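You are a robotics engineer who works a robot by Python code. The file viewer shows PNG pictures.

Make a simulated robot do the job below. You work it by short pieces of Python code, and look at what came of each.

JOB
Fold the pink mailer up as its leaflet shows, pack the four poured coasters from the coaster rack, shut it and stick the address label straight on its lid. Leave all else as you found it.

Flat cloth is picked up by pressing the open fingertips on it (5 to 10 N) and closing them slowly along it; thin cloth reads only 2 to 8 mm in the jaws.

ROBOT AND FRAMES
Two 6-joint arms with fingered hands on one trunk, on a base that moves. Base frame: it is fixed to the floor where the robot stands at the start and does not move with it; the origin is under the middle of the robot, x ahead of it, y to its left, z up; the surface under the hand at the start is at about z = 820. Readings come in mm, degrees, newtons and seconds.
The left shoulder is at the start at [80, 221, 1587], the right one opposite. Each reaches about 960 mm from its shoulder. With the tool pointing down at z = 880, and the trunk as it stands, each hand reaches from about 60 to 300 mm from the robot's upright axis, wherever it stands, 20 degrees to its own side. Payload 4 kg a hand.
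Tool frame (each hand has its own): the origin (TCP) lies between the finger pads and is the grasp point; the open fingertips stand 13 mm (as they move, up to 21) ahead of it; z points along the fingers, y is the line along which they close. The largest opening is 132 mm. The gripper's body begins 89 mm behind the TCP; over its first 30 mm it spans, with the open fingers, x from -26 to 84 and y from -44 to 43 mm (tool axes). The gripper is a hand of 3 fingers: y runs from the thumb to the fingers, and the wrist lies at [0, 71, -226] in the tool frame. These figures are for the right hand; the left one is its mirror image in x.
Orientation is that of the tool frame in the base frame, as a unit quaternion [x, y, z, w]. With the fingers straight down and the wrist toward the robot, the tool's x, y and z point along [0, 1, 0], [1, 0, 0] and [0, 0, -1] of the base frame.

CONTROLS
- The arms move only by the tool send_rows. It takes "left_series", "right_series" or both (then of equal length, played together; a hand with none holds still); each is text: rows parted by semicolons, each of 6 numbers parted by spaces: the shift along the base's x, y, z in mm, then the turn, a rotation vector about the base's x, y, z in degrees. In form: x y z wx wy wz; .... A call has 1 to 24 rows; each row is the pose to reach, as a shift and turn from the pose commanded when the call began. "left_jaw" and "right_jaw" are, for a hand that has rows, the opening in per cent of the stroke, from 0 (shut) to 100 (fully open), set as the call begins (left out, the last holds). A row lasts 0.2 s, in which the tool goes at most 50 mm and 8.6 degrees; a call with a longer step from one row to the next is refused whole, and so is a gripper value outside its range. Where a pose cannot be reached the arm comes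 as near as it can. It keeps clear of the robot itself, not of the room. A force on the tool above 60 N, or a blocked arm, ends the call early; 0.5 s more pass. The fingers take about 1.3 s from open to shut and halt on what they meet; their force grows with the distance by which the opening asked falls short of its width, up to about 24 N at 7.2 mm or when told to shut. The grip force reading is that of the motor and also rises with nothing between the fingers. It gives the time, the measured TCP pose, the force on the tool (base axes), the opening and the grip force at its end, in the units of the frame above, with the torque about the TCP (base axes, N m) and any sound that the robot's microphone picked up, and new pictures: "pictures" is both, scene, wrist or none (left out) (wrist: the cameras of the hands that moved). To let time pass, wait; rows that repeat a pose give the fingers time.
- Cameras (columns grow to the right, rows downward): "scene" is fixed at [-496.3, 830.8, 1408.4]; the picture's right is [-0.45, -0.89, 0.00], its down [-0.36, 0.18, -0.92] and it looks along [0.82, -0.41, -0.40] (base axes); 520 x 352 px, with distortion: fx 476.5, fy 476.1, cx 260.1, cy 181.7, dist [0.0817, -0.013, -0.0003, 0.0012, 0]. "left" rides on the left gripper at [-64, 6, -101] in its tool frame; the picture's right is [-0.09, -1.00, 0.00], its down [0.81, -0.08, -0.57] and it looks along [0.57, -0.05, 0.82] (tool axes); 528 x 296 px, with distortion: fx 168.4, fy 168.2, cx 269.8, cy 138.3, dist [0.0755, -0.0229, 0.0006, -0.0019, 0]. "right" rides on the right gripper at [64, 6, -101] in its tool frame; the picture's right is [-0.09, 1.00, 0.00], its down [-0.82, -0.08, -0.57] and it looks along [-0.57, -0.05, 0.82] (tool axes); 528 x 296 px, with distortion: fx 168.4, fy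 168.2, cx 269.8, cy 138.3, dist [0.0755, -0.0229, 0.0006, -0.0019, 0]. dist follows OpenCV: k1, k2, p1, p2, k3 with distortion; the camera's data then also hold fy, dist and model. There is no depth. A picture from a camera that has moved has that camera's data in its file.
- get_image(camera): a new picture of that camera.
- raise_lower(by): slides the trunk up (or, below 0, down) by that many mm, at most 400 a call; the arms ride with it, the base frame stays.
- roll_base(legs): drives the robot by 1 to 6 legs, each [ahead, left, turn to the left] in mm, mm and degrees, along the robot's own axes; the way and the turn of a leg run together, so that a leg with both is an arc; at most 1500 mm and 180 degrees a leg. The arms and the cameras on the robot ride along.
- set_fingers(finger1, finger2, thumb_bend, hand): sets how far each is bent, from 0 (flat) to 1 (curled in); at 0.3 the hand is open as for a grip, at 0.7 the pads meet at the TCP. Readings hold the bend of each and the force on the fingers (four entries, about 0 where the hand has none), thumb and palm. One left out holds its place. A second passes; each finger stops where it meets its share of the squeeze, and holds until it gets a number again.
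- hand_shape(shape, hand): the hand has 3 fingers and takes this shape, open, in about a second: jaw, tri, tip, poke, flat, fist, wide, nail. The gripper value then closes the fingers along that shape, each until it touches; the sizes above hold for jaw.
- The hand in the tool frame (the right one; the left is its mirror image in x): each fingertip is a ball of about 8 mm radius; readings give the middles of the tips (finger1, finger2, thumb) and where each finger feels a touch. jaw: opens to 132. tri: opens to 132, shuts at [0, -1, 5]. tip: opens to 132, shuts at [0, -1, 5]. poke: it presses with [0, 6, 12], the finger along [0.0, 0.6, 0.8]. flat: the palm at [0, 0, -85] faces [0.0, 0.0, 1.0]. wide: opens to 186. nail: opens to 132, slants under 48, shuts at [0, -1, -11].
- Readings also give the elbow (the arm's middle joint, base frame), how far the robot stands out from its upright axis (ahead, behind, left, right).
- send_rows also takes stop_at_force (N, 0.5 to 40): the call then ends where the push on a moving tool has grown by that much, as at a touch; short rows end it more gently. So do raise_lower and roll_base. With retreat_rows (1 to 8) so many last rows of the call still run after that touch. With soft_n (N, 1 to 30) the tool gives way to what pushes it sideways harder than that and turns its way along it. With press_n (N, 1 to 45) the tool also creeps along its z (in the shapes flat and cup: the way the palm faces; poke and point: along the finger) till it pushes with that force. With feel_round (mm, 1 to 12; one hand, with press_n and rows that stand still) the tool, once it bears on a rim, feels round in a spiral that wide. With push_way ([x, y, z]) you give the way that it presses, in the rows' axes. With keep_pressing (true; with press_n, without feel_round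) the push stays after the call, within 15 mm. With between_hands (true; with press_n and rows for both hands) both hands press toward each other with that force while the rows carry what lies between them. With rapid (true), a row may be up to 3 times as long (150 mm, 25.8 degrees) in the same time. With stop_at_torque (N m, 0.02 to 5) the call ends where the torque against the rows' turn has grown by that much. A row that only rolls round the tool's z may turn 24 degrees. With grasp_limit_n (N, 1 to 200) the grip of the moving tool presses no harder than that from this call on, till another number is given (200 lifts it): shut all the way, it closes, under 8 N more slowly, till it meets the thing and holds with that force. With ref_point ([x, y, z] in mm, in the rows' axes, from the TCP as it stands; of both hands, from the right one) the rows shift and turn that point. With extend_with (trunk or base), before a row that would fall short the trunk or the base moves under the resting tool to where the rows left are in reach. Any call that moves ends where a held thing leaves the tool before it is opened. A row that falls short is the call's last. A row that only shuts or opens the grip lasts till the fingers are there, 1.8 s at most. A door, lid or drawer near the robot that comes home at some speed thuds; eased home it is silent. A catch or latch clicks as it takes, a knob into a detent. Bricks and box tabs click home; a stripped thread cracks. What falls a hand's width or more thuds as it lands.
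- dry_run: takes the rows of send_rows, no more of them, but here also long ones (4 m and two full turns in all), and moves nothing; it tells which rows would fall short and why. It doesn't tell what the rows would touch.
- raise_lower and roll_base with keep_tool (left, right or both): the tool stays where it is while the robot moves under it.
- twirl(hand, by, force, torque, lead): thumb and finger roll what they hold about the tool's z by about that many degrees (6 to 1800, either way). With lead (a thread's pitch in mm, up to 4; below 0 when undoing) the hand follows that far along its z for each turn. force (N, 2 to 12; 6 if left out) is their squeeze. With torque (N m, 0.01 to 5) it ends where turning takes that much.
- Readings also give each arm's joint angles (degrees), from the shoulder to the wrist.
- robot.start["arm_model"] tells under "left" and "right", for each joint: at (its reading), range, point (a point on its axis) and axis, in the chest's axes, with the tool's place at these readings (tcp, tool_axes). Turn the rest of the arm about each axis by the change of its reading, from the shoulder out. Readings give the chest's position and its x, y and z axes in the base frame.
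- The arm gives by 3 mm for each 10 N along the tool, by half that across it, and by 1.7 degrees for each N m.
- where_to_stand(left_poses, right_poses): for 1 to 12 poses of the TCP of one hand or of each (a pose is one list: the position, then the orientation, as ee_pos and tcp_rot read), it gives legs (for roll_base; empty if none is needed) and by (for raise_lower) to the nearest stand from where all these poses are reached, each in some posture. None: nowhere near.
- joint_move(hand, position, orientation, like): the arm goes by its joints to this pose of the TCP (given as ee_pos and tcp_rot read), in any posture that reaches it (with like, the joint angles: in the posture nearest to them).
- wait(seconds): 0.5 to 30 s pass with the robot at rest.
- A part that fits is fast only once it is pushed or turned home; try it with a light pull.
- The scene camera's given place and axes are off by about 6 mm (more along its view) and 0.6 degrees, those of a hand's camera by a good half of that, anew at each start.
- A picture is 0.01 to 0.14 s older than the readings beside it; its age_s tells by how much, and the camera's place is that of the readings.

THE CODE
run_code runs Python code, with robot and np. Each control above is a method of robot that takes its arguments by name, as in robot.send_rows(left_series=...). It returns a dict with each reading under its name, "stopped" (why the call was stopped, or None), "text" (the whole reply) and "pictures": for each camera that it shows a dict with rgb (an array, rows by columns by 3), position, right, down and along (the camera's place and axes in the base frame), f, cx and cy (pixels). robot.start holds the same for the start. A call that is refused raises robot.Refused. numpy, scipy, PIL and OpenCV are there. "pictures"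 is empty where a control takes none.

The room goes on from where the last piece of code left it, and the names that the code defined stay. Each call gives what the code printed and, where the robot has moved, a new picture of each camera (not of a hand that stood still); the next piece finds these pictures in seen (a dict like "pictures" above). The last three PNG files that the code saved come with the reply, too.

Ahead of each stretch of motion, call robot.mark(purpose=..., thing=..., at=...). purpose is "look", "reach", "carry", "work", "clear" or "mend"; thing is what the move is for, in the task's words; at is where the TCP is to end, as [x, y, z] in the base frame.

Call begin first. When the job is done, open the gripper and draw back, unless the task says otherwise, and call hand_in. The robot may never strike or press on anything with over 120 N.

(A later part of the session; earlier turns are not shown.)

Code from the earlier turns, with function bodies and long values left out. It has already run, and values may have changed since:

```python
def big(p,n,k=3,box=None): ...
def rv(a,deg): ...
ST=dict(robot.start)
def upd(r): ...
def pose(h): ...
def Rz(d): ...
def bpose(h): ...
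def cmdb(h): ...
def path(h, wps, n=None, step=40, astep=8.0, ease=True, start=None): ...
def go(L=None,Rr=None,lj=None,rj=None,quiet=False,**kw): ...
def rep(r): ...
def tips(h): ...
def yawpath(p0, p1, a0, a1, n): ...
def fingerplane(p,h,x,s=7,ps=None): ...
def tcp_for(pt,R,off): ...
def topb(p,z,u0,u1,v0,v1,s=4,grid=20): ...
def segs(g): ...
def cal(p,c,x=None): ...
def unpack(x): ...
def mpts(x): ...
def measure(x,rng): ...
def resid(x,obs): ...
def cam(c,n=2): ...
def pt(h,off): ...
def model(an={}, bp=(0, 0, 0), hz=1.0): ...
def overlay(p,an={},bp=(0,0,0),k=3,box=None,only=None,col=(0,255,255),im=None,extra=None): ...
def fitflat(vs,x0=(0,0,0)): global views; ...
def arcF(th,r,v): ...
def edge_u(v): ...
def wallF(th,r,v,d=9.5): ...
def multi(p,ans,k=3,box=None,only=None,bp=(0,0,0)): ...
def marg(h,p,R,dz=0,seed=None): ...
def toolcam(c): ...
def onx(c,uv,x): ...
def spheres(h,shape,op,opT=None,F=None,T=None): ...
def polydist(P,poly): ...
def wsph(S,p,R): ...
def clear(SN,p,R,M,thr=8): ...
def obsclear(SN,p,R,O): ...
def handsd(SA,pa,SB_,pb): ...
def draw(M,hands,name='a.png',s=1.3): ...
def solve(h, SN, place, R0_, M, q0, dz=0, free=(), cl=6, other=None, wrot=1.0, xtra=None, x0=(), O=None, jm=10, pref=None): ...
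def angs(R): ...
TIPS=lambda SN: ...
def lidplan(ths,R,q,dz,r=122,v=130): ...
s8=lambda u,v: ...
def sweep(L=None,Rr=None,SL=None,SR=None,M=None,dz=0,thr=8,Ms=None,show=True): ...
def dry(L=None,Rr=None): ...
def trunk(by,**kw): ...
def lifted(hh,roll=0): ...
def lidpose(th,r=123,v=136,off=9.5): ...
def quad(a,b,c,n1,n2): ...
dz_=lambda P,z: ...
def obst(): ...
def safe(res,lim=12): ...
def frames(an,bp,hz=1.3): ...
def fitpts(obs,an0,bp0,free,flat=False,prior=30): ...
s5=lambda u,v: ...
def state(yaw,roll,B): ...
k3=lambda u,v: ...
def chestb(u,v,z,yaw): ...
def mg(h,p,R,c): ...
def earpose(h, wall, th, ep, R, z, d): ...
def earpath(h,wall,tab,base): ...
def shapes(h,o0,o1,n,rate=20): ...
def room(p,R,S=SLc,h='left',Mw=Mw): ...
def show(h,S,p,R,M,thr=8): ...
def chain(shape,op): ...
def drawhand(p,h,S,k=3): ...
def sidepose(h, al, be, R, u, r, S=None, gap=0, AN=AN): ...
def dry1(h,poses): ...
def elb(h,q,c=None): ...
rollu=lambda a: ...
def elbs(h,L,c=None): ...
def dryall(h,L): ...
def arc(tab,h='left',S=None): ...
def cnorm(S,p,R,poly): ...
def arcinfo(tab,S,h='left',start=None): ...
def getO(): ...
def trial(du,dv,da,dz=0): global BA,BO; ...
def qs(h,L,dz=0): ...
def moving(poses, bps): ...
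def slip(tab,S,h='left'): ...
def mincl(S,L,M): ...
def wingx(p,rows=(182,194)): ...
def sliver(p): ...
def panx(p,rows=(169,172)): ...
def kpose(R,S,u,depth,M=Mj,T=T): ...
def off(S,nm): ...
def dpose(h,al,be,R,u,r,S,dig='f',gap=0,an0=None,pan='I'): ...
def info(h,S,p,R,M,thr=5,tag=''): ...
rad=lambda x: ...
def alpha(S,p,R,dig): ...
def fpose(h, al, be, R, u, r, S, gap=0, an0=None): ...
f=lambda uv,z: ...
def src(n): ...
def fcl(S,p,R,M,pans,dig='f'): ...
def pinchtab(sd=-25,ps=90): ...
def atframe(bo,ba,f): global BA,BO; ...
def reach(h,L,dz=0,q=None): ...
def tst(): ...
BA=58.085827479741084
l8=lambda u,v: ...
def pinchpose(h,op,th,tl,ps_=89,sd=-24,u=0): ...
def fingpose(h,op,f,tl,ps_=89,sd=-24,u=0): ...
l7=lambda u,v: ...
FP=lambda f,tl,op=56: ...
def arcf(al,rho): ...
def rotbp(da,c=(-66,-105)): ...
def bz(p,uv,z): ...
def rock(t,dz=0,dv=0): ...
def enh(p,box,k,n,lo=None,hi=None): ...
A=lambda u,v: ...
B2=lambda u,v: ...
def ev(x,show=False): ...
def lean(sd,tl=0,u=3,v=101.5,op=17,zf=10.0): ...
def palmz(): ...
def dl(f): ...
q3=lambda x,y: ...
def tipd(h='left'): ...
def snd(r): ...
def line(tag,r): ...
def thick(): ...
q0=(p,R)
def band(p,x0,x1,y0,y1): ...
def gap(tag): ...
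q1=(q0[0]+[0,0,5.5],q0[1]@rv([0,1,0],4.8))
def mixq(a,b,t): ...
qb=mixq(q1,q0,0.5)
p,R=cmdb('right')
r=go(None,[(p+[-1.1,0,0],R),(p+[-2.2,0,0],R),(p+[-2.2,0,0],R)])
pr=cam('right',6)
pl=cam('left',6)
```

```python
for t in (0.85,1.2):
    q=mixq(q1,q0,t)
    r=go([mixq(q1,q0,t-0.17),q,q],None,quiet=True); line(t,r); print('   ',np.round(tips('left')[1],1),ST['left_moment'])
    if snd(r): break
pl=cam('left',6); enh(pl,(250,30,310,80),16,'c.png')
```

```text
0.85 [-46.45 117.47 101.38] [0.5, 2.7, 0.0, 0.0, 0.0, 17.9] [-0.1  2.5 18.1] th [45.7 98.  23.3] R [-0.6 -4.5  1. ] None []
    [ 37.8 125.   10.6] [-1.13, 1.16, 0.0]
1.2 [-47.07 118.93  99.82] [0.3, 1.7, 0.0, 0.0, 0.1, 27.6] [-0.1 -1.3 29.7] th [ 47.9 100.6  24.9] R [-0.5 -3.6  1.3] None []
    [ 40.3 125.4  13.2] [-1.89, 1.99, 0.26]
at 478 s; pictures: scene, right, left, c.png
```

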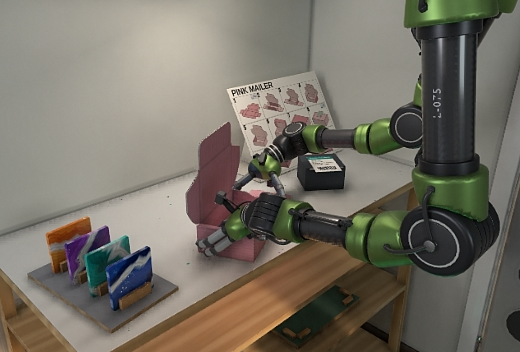

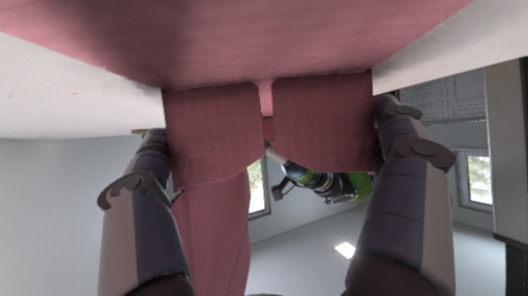

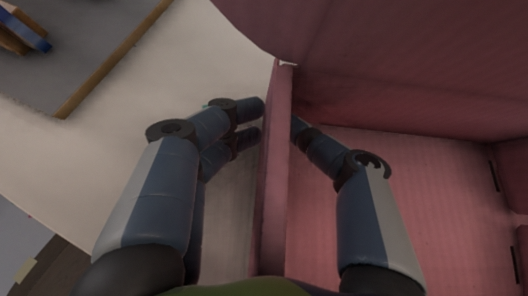

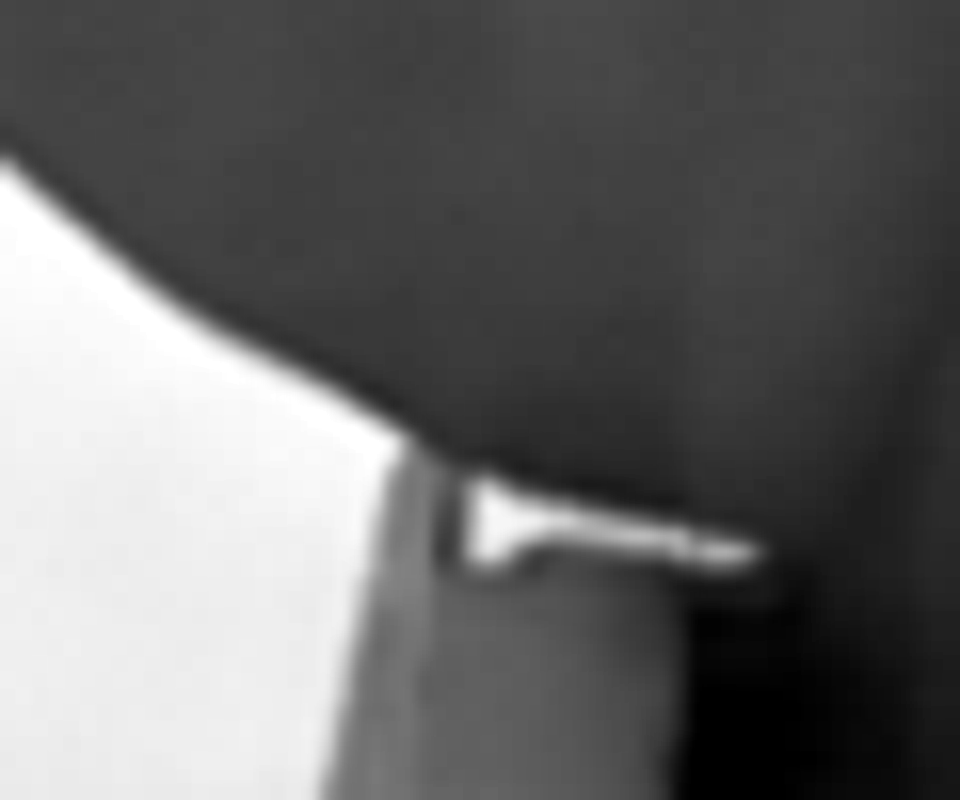

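```python
print(ST['right_opening'],ST['right_fingertips'],ST['right_finger forces'],ST['right_bend'],ST['right_grip_force'])
pr=cam('right',6); big(pr,'b.png',4,(140,50,400,210)); big(pl,'a.png',3)
print(r['text'])
```

```text
138.1 [[12.2, 76.5, 3.7], [-12.6, 80.3, 2.0], [-0.8, -79.0, 1.8]] [1.0, 1.2, 0.0, 0.0, 3.5, 0.0] [0.28, 0.24, 0.3] 0.2
clock: 477.7
left_ee_pos: [386.5, 518.7, 846.1]
left_tcp_rot: [-0.36, 0.827, 0.142, 0.407]
left_force: [0.9, -1.0, 29.7]
left_moment: [-1.89, 1.99, 0.26]
left_opening: 14.0
left_grip_force: 15.0
left_shape: fingers
left_bend: [0.68, 0.68, 0.66]
left_finger forces: [0.3, 1.7, 0.0, 0.0, 0.1, 27.6]
left_fingertips: [[-11.9, 12.5, 3.9], [12.0, 11.3, 4.1], [-0.8, -14.2, 3.5]]
left_touch: [-, [11.6, 6.3, 3.7], -]
left_joint angles: [-9.2, -18.4, 0.0, 97.7, 50.0, -25.8, 63.1]
left_elbow: [-106.1, 341.0, 1085.6]
right_ee_pos: [493.0, 341.0, 857.9]
right_tcp_rot: [0.815, -0.338, -0.44, -0.171]
right_force: [2.2, -2.9, 1.3]
right_moment: [0.01, 0.05, -0.13]
right_opening: 138.1
right_grip_force: 0.2
right_shape: wide
right_bend: [0.28, 0.24, 0.3]
right_finger forces: [1.0, 1.2, 0.0, 0.0, 3.5, 0.0]
right_fingertips: [[12.2, 76.5, 3.7], [-12.6, 80.3, 2.0], [-0.8, -79.0, 1.8]]
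right_touch: [[10.5, 68.9, -0.7], [-13.9, 67.8, -17.4], [-2.8, -64.6, -13.2]]
right_joint angles: [3.5, 11.3, 0.0, 66.7, 66.7, -63.4, 156.9]
right_elbow: [283.6, 27.4, 1092.7]
left joints allow a turn about the tool's z of: [320.0, -10.0]
trunk travel left (down, up): [-705.0, 135.0]
robot x, y, heading: [5.5, 139.5, 28.0]
stands out: [612.0, 290.0, 301.0, 313.0]
chest position: [6.9, 135.4, 1452.9]
chest axes: [[0.8821, 0.4712, 0.0003], [-0.4712, 0.8821, 0.0013], [0.0004, -0.0012, 1.0]]
stops so far: 1, the hardest at 64 N
at 478 s; pictures: b.png, a.png
```

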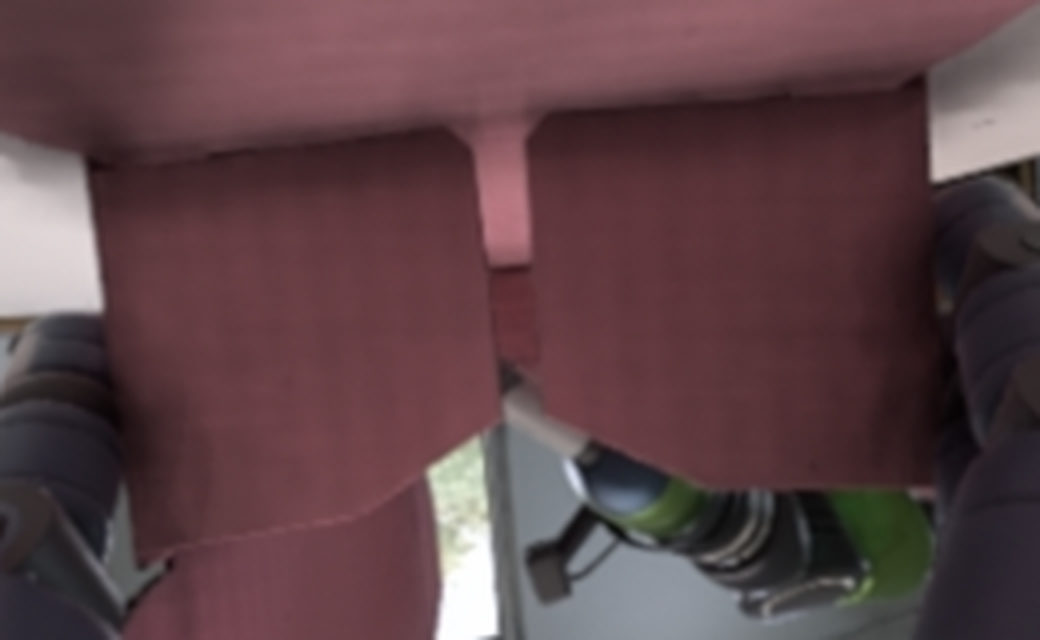

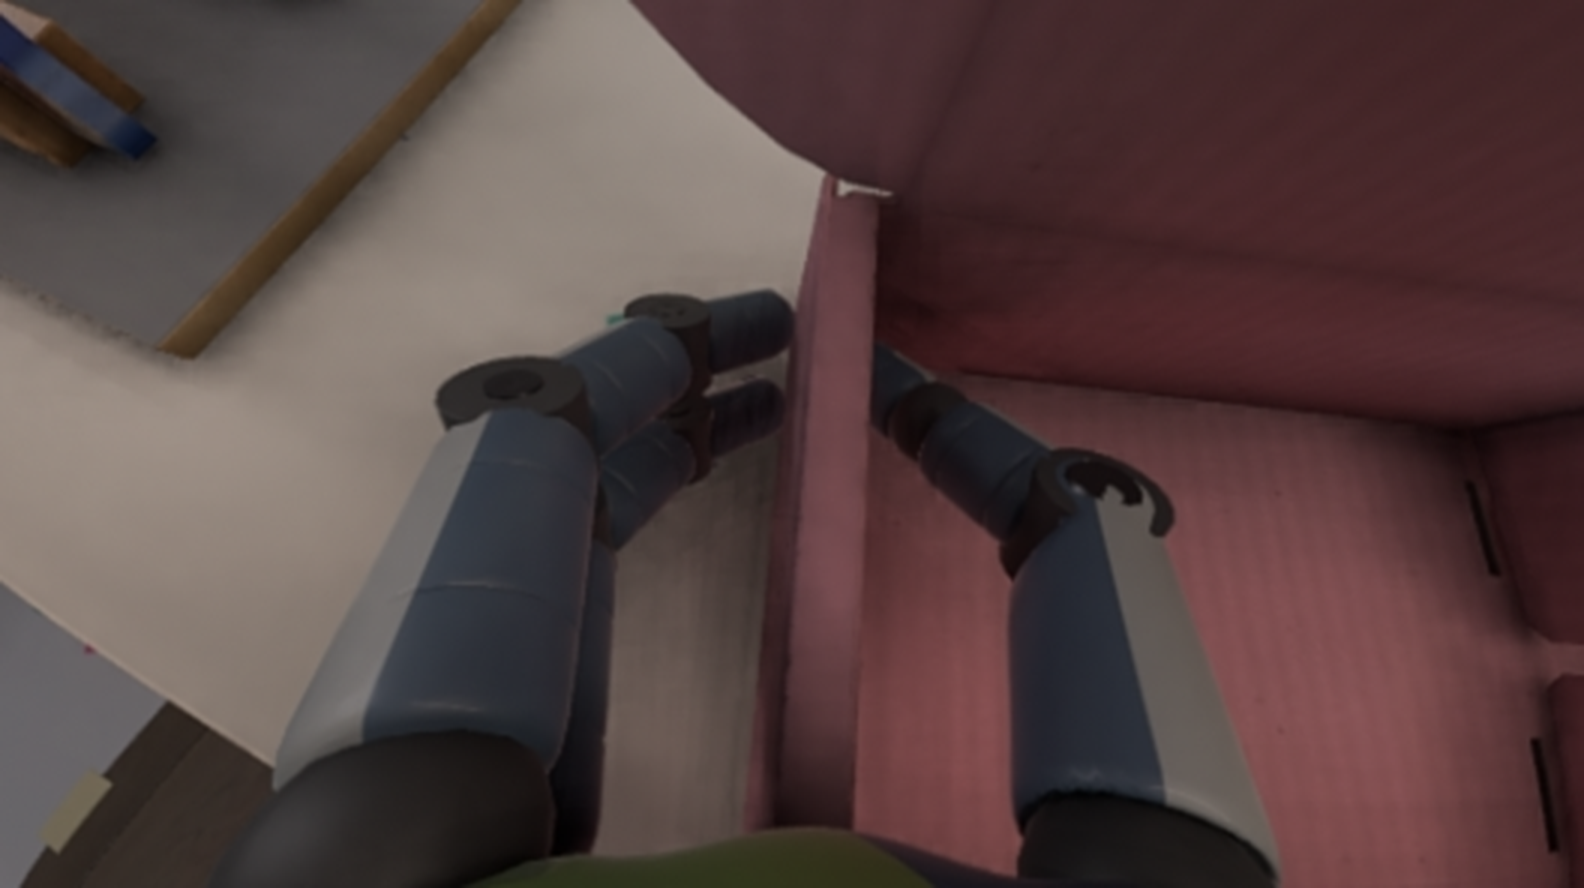

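```python
qq=mixq(q1,q0,1.2)
for dz in (3,6):
    q=(qq[0]+[0,-0.1*dz,-dz],qq[1])
    r=go([(q[0]+[0,0,1.5],q[1]),q,q],None,quiet=True); line(dz,r); print('   ',np.round(tips('left')[1],1),ST['left_moment'],angs(bpose('left')[1]))
    if snd(r) or np.linalg.norm(ST['left_force'])>41: break
pl=cam('left',6); enh(pl,(255,35,315,85),16,'c.png')
```

```text
3 [-47.07 119.38  99.57] [0.5, 2.5, 0.0, 0.1, 0.0, 33.1] [-0.6  2.1 35.7] th [ 47.8 100.2  24.7] R [ 0.3 -3.4  0.4] None []
    [ 40.2 125.1  12.8] [-2.15, 2.28, 0.08] [90, -4, -51]
6 [-47.62 119.42 100.18] [0.8, 2.8, 0.1, 0.1, 0.0, 38.5] [-2.2  3.  40.7] th [46.9 99.3 25.1] R [ 0.3 -3.5  0.5] None []
    [ 39.5 124.2  13.2] [-2.5, 2.51, 0.01] [89, -4, -51]
at 479 s; pictures: scene, c.png
```

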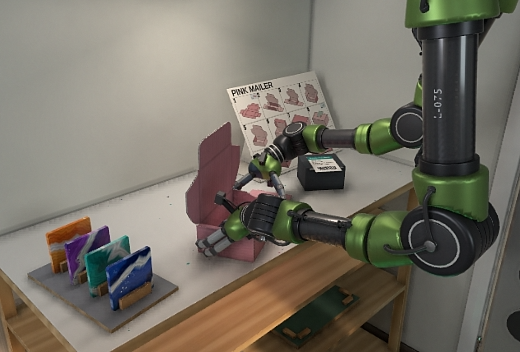

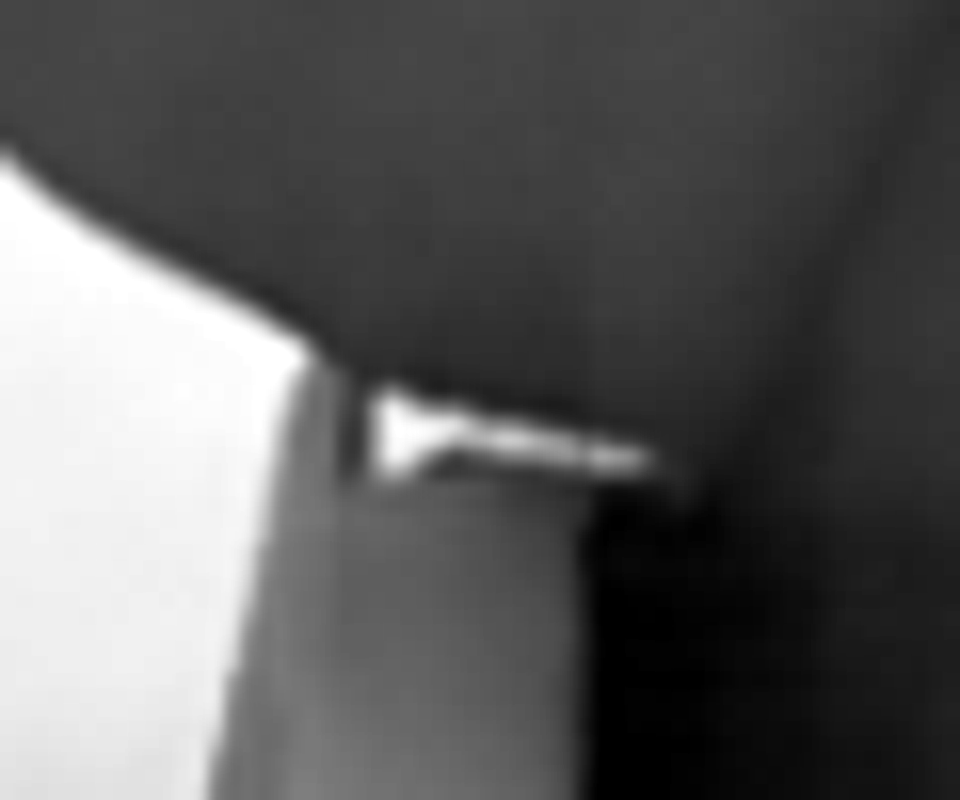

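```python
robot.mark(purpose='work',thing='pink mailer: feel the left tabs into their slots',at=list(map(float,pose('left')[0])))
lo=mixq(q1,q0,0.1); hi=mixq(q1,q0,1.0); md=mixq(q1,q0,0.55)
r=robot.set_fingers(thumb_bend=0.68,hand='left'); upd(r)
r=go(path('left',[hi,lo],n=5),None,quiet=True); line('lo',r)
def trial(lj):
    r=go([lo]*3,None,lj=lj,quiet=True); a=(tipd(),ST['left_opening'],ST['left_finger forces'])
    if snd(r): print(snd(r))
    r=go([md,hi,hi],None,quiet=True)
    print(lj,'lo',a,'| hi',tipd(),ST['left_finger forces'],palmz()[1:],ST['left_force'][2],r['stopped'],snd(r)); return r
for lj in (11,10.4,9.8):
    r=trial(lj)
    if snd(r) or r['stopped'] or ST['left_finger forces'][5]<17: break
    if lj!=9.8: r=go([md,lo],None,quiet=True)
pl=cam('left',6); enh(pl,(255,35,315,85),16,'c.png')
```

```text
lo [-46.12 119.23 102.77] [1.3, 3.4, 0.1, 0.1, 1.0, 3.1] [1.3 5.7 2.1] th [ 43.5 101.6  21.2] R [-0.4 -4.9 -0.1] None []
11 lo (30.5, 15.5, [0.2, 0.4, 0.0, 0.1, 0.5, 3.0]) | hi 28.8 [0.0, 0.1, 0.0, 0.0, 1.4, 24.7] [119.03 101.12] 26.8 None []
10.4 lo (26.9, 10.9, [2.2, 4.2, 0.0, 0.0, 0.9, 3.0]) | hi 24.4 [0.7, 3.2, 0.0, 0.0, 2.6, 26.6] [120.17 100.93] 26.6 None []
9.8 lo (26.7, 10.9, [1.8, 6.2, 0.0, 0.0, 0.9, 2.7]) | hi 24.5 [0.9, 4.8, 0.1, 0.1, 1.0, 22.5] [120.14 101.14] 23.4 None []
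at 491 s; pictures: scene, left, c.png
```

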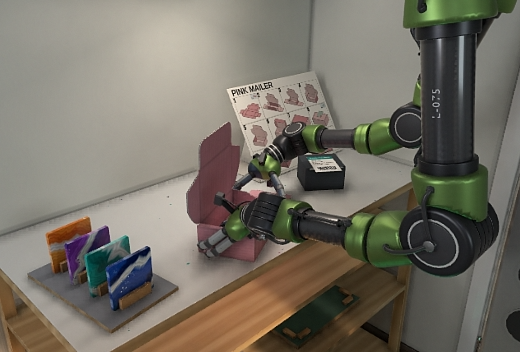

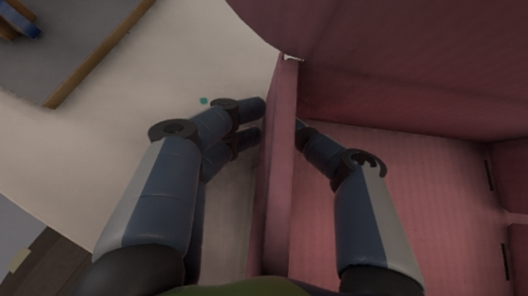

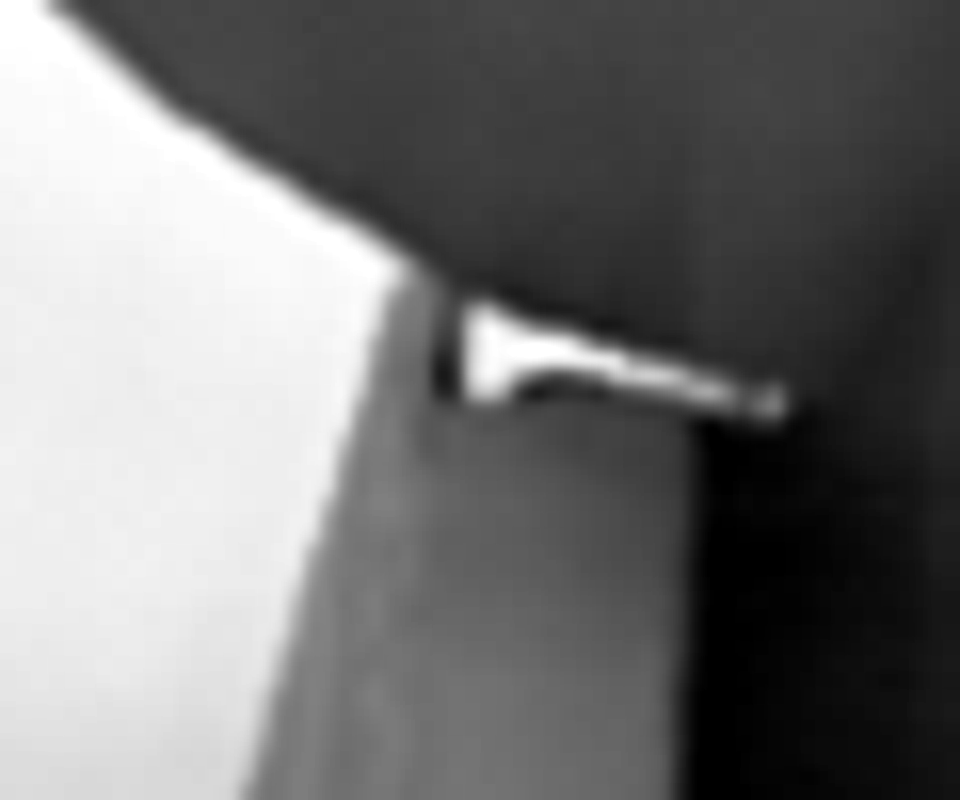

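```python
big(pl,'a.png',3)
print(palmz(),thick(),angs(bpose('left')[1]))
enh(pl,(230,200,330,290),10,'b.png')
```

```text
[-48.47 120.14 101.14] [[50.8, 120.1, 29.5], [35.8, 119.4, 11.4], [44.6, 110.5, 22.8]] [91, -5, -49]
at 491 s; pictures: a.png, b.png
```

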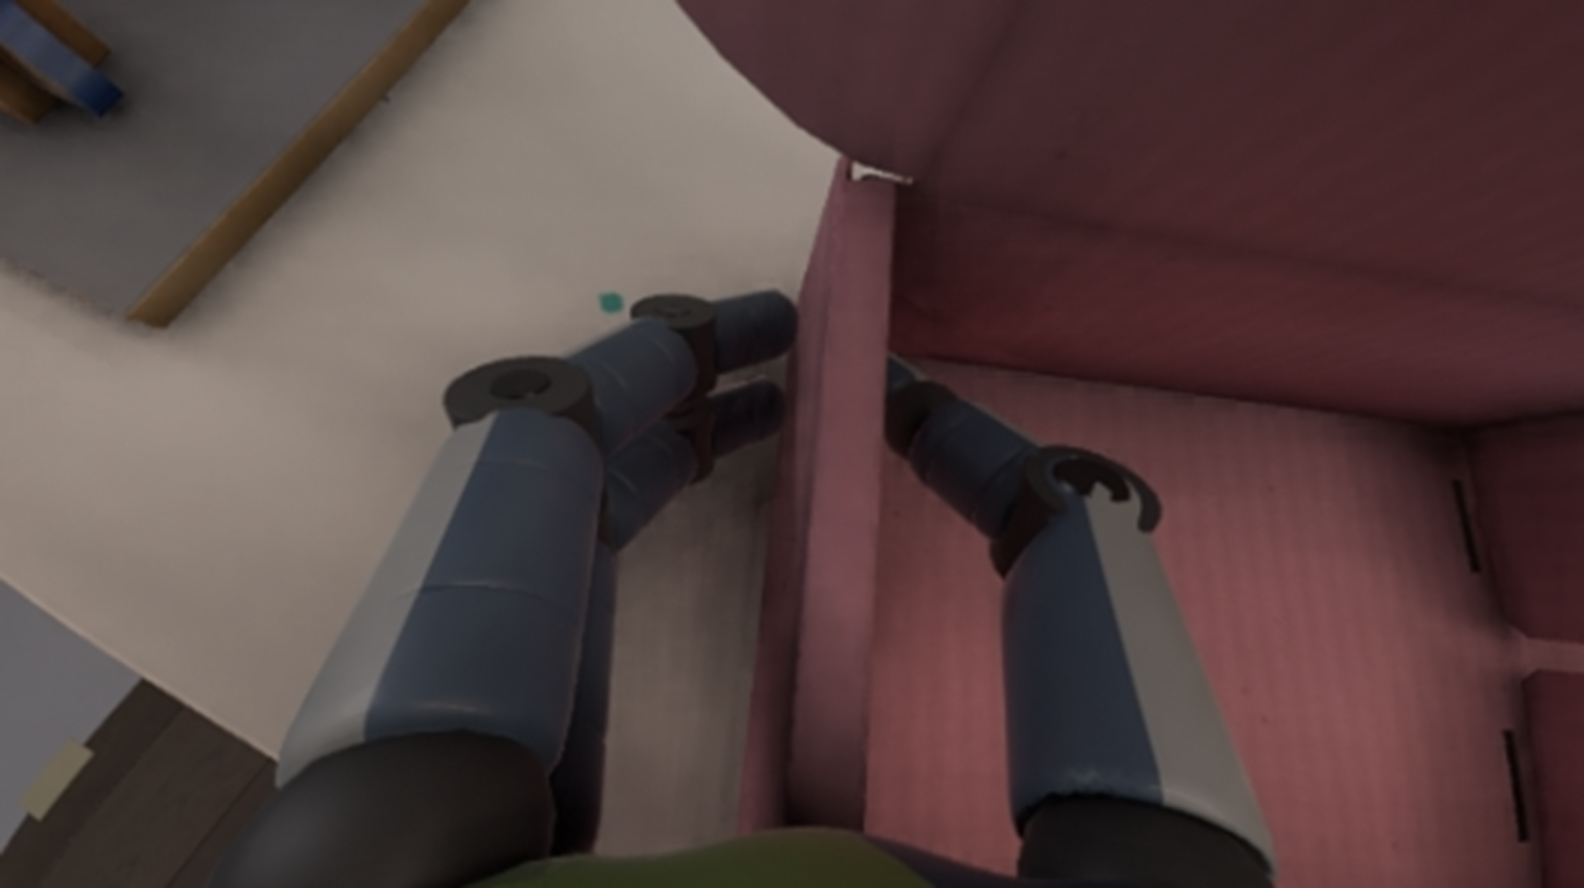

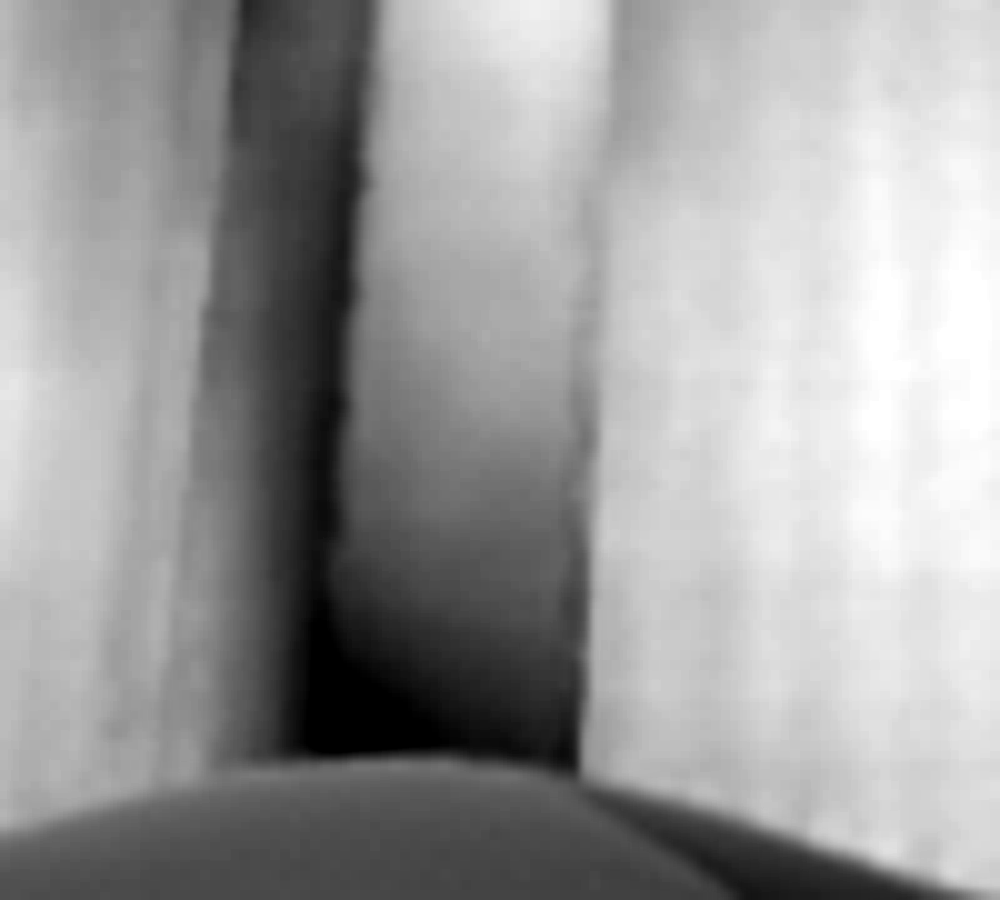

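```python
Q=rv([1,0,0],3.3)
up0=mixq(q1,q0,-0.35)
q1=(q1[0]+[0,0.3,0],Q@q1[1]); q0=(q0[0]+[0,0.3,0],Q@q0[1])
lo=mixq(q1,q0,0.1); hi=mixq(q1,q0,1.0); md=mixq(q1,q0,0.55); up=mixq(q1,q0,-0.35)
r=go(path('left',[up0,up],n=5)+[up,lo],None,quiet=True); line('centre',r); print(thick())
for lj in (9.4,8.7):
    r=trial(lj); print('    ',thick(),np.round(Rz(BA).T@ST['left_force'],1))
    if snd(r) or r['stopped'] or ST['left_finger forces'][5]<18: break
    if lj!=8.7: r=go([md,lo],None,quiet=True)
pl=cam('left',6); enh(pl,(245,35,305,85),16,'c.png'); big(pl,'a.png',3)
```

```text
centre [-47.17 112.14 103.52] [1.3, 5.4, 0.1, 0.1, 1.0, 3.2] [1.1 6.4 3. ] th [43.  97.6 21.1] R [-0.2 -6.2  0.3] None []
[[50.6, 118.3, 28.1], [34.9, 117.7, 11.3], [42.5, 106.5, 20.8]]
9.4 lo (25.1, 9.1, [2.0, 5.4, 0.0, 0.1, 0.9, 4.1]) | hi 24.9 [1.0, 4.4, 0.1, 0.1, 1.7, 26.5] [113.07 103.03] 25.5 None []
     [[52.1, 118.4, 30.7], [36.2, 117.5, 13.2], [44.0, 105.6, 22.8]] [ 0.6  2.  25.5]
8.7 lo (24.1, 9.0, [2.6, 5.5, 0.0, 0.0, 1.0, 3.3]) | hi 24.2 [1.6, 4.3, 0.0, 0.0, 2.8, 25.7] [112.1  100.81] 24.8 None []
     [[51.8, 117.5, 28.6], [36.3, 117.6, 12.2], [44.7, 108.1, 21.7]] [ 0.4  0.8 24.8]
at 498 s; pictures: scene, left, c.png, a.png
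```

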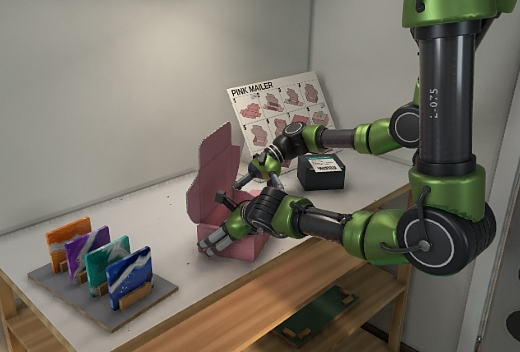

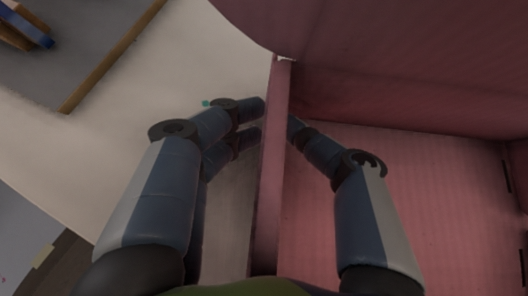

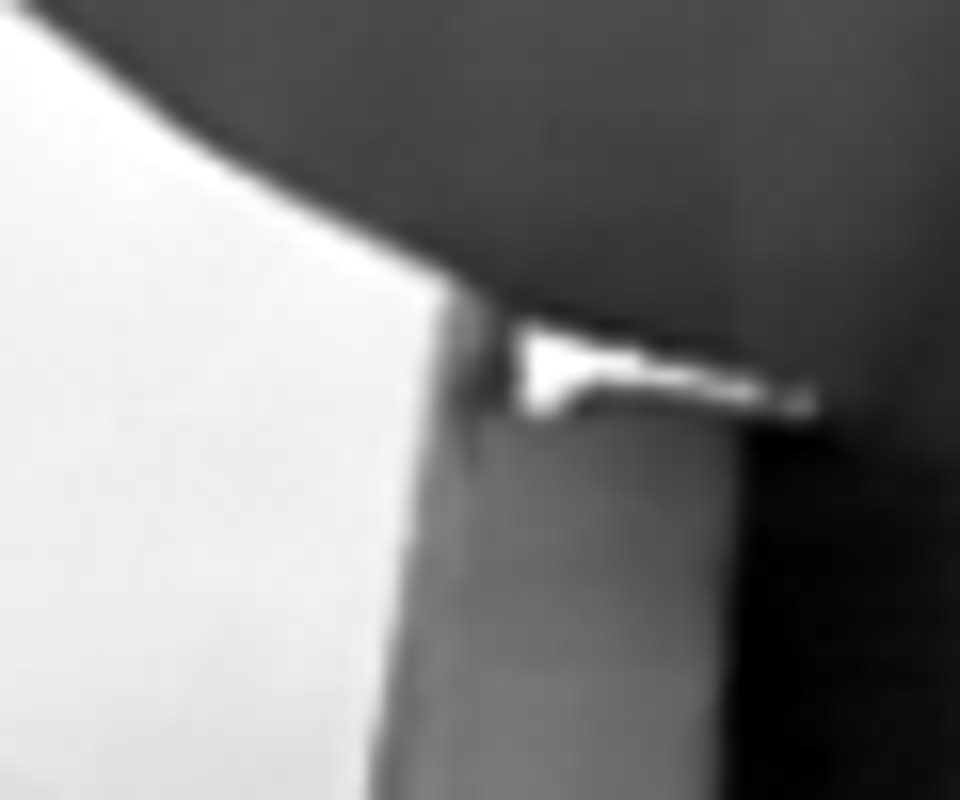

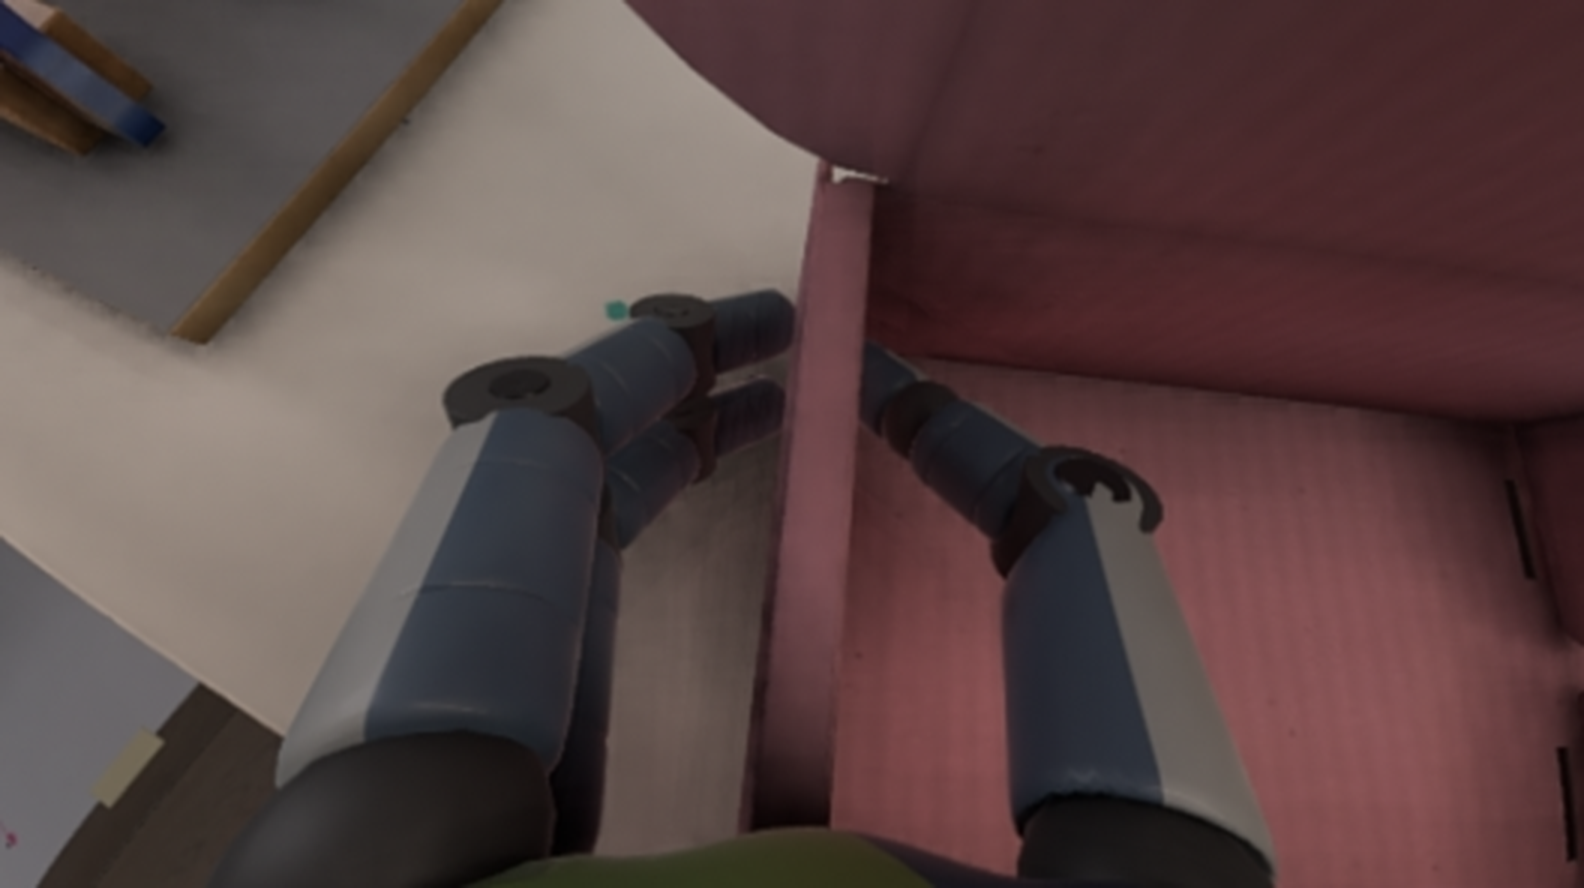

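```python
for lj in (7.8,6.8):
    r=go([md,lo],None,quiet=True)
    r=trial(lj); print('    ',thick(),np.round(Rz(BA).T@ST['left_force'],1))
    if snd(r) or r['stopped'] or ST['left_finger forces'][5]<18: break
pl=cam('left',6); enh(pl,(245,35,305,85),16,'c.png')
```

```text
7.8 lo (22.6, 8.5, [3.4, 4.9, 0.0, 0.0, 1.2, 3.5]) | hi 23.3 [1.8, 4.4, 0.0, 0.1, 2.9, 26.3] [113.4 100.3] 26.6 None []
     [[52.3, 117.8, 27.6], [36.7, 118.5, 10.5], [44.9, 108.2, 20.7]] [ 0.9  2.  26.6]
6.8 lo (23.5, 6.7, [3.4, 5.9, 0.1, 0.1, 2.3, 3.0]) | hi 22.9 [2.6, 5.4, 0.1, 0.0, 4.9, 23.6] [113.62 100.28] 22.0 None []
     [[50.9, 117.0, 28.5], [36.1, 116.6, 10.8], [43.4, 108.2, 20.0]] [ 2.3  2.7 22. ]
at 504 s; pictures: scene, c.png
```

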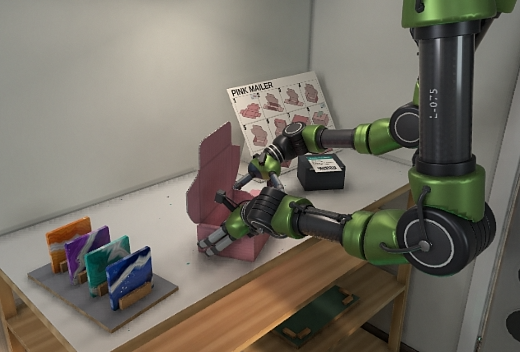

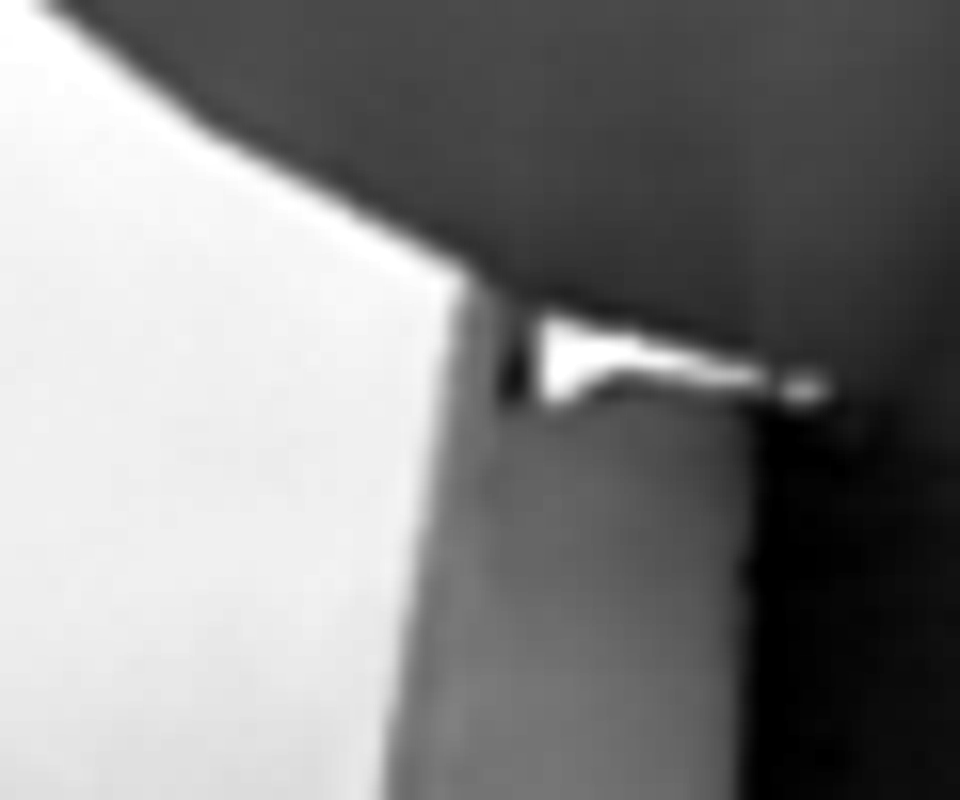

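```python
r=go([md,md],None,lj=7.8,quiet=True); line('md',r)
robot.mark(purpose='clear',thing='pink mailer: let go of front and back walls',at=list(map(float,pose('right')[0])))
r=go(None,[cmdb('right')]*3,rj=78.5); print(ST['right_fingertips'])
pr=cam('right',6); pl=cam('left',6)
big(pr,'b.png',4,(140,50,400,210)); enh(pl,(245,30,305,80),16,'c.png')
```

```text
md [-47.51 113.51 100.77] [3.3, 5.7, 0.1, 0.0, 3.3, 12.4] [ 1.8  4.  10.4] th [ 43.9 100.8  20.8] R [-0.1 -6.   0.3] None []
t 506.2 stopped: None chest z 1452.7
  left box [ 42.4 111.4  24. ] err [ 0.6 -0.3  3.6] 1.3 F [ 1.5  2.5 10.2] open 8.2 ff [1.8, 4.0, 0.1, 0.1, 4.4, 12.3]
  right box [ -4.7 -84.4  36.7] err [ 0.2 -0.8  0.5] 0.2 F [-0.9 -1.1 -0.6] open 146.6 ff [0.1, 0.6, 0.0, 0.0, 0.1, 0.0]
     left_mean force: [-1.33, 3.17, 9.75]
     left_touch: [[-11.1, 4.3, 4.2], [11.6, 4.5, 4.6], [-0.1, -4.8, 3.7]]
     right_mean force: [1.05, -1.94, -0.24]
     right_touch: [-, [-13.9, 71.0, -21.6], -]
     right joints allow a turn about the tool's z of: [10.0, -70.0]
     stops so far: 1, the hardest at 64 N
[[11.8, 80.5, 1.2], [-12.3, 85.8, -0.6], [0.4, -82.7, 0.4]]
at 506 s; pictures: scene, right, b.png, c.png
```

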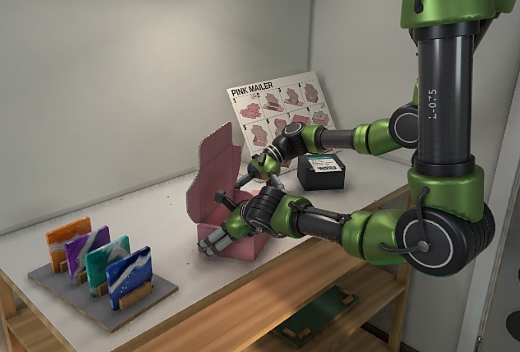

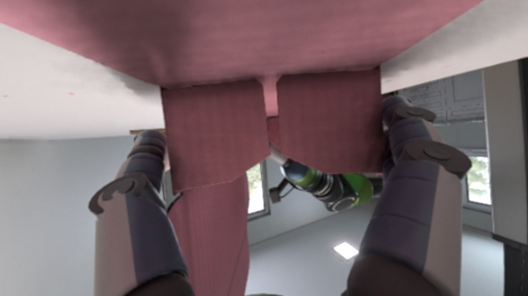

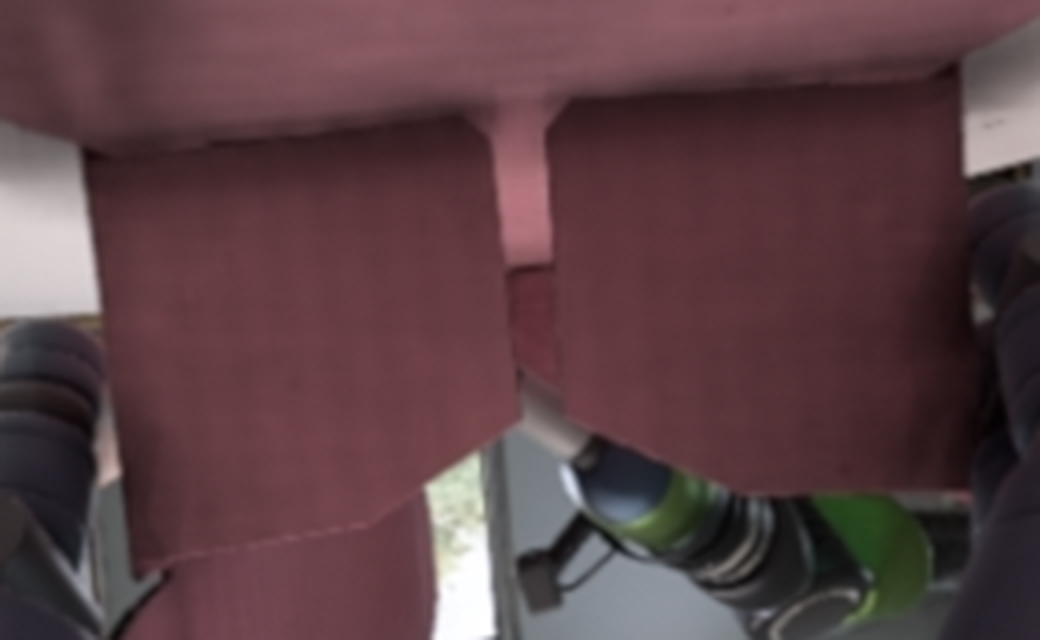

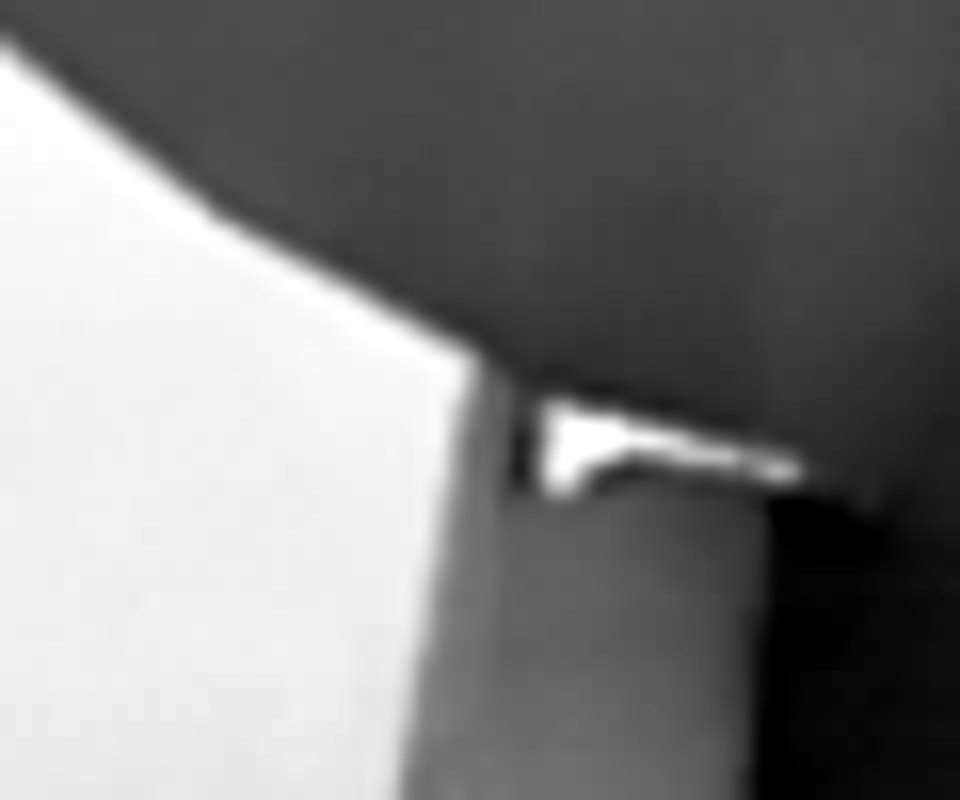

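```python
p,R=cmdb('right'); pr_=(p+[-1.5,0,0],R)
r=go([mixq(q1,q0,0.4)]*3,[pr_]*3,lj=10.5,quiet=True); line('loose',r)
r=go([mixq(q1,q0,0.4)]*2+[md],None,lj=0); print(tipd(),thick(),snd(r))
pr=cam('right',6); pl=cam('left',6)
big(pr,'b.png',4,(140,50,400,210)); enh(pl,(245,30,305,80),16,'c.png')
```

```text
loose [-46.95 113.69 102.6 ] [0.1, 1.7, 0.0, 0.0, 1.0, 7.7] [1.3 0.8 7.6] th [43.7 99.4 22.4] R [-0.1 -0.6 -0.1] None []
t 509.4 stopped: None chest z 1452.6
  left box [ 41.5 111.3  24. ] err [-0.4 -0.4  3.6] 1.5 F [1.9 0.9 9.4] open 8.9 ff [10.4, 9.2, 0.0, 0.0, 20.0, 13.7]
  right box [ -7.2 -83.9  36.1] err [-0.8 -0.3 -0.1] 0.2 F [0.  0.1 0.4] open 147.8 ff [0.1, 0.3, 0.0, 0.0, 0.9, 0.1]
     left_touch: [[-11.2, 5.5, 5.4], [12.0, 4.6, 3.8], [-0.3, -4.0, 2.2]]
     right_touch: [-, [-13.8, 70.2, -22.1], [-2.2, -66.0, -19.4]]
     left joints allow a turn about the tool's z of: [320.0, -20.0]
     stops so far: 1, the hardest at 64 N
20.6 [[52.9, 117.0, 28.6], [36.3, 115.5, 12.4], [43.3, 107.3, 22.9]] []
at 509 s; pictures: scene, b.png, c.png
```

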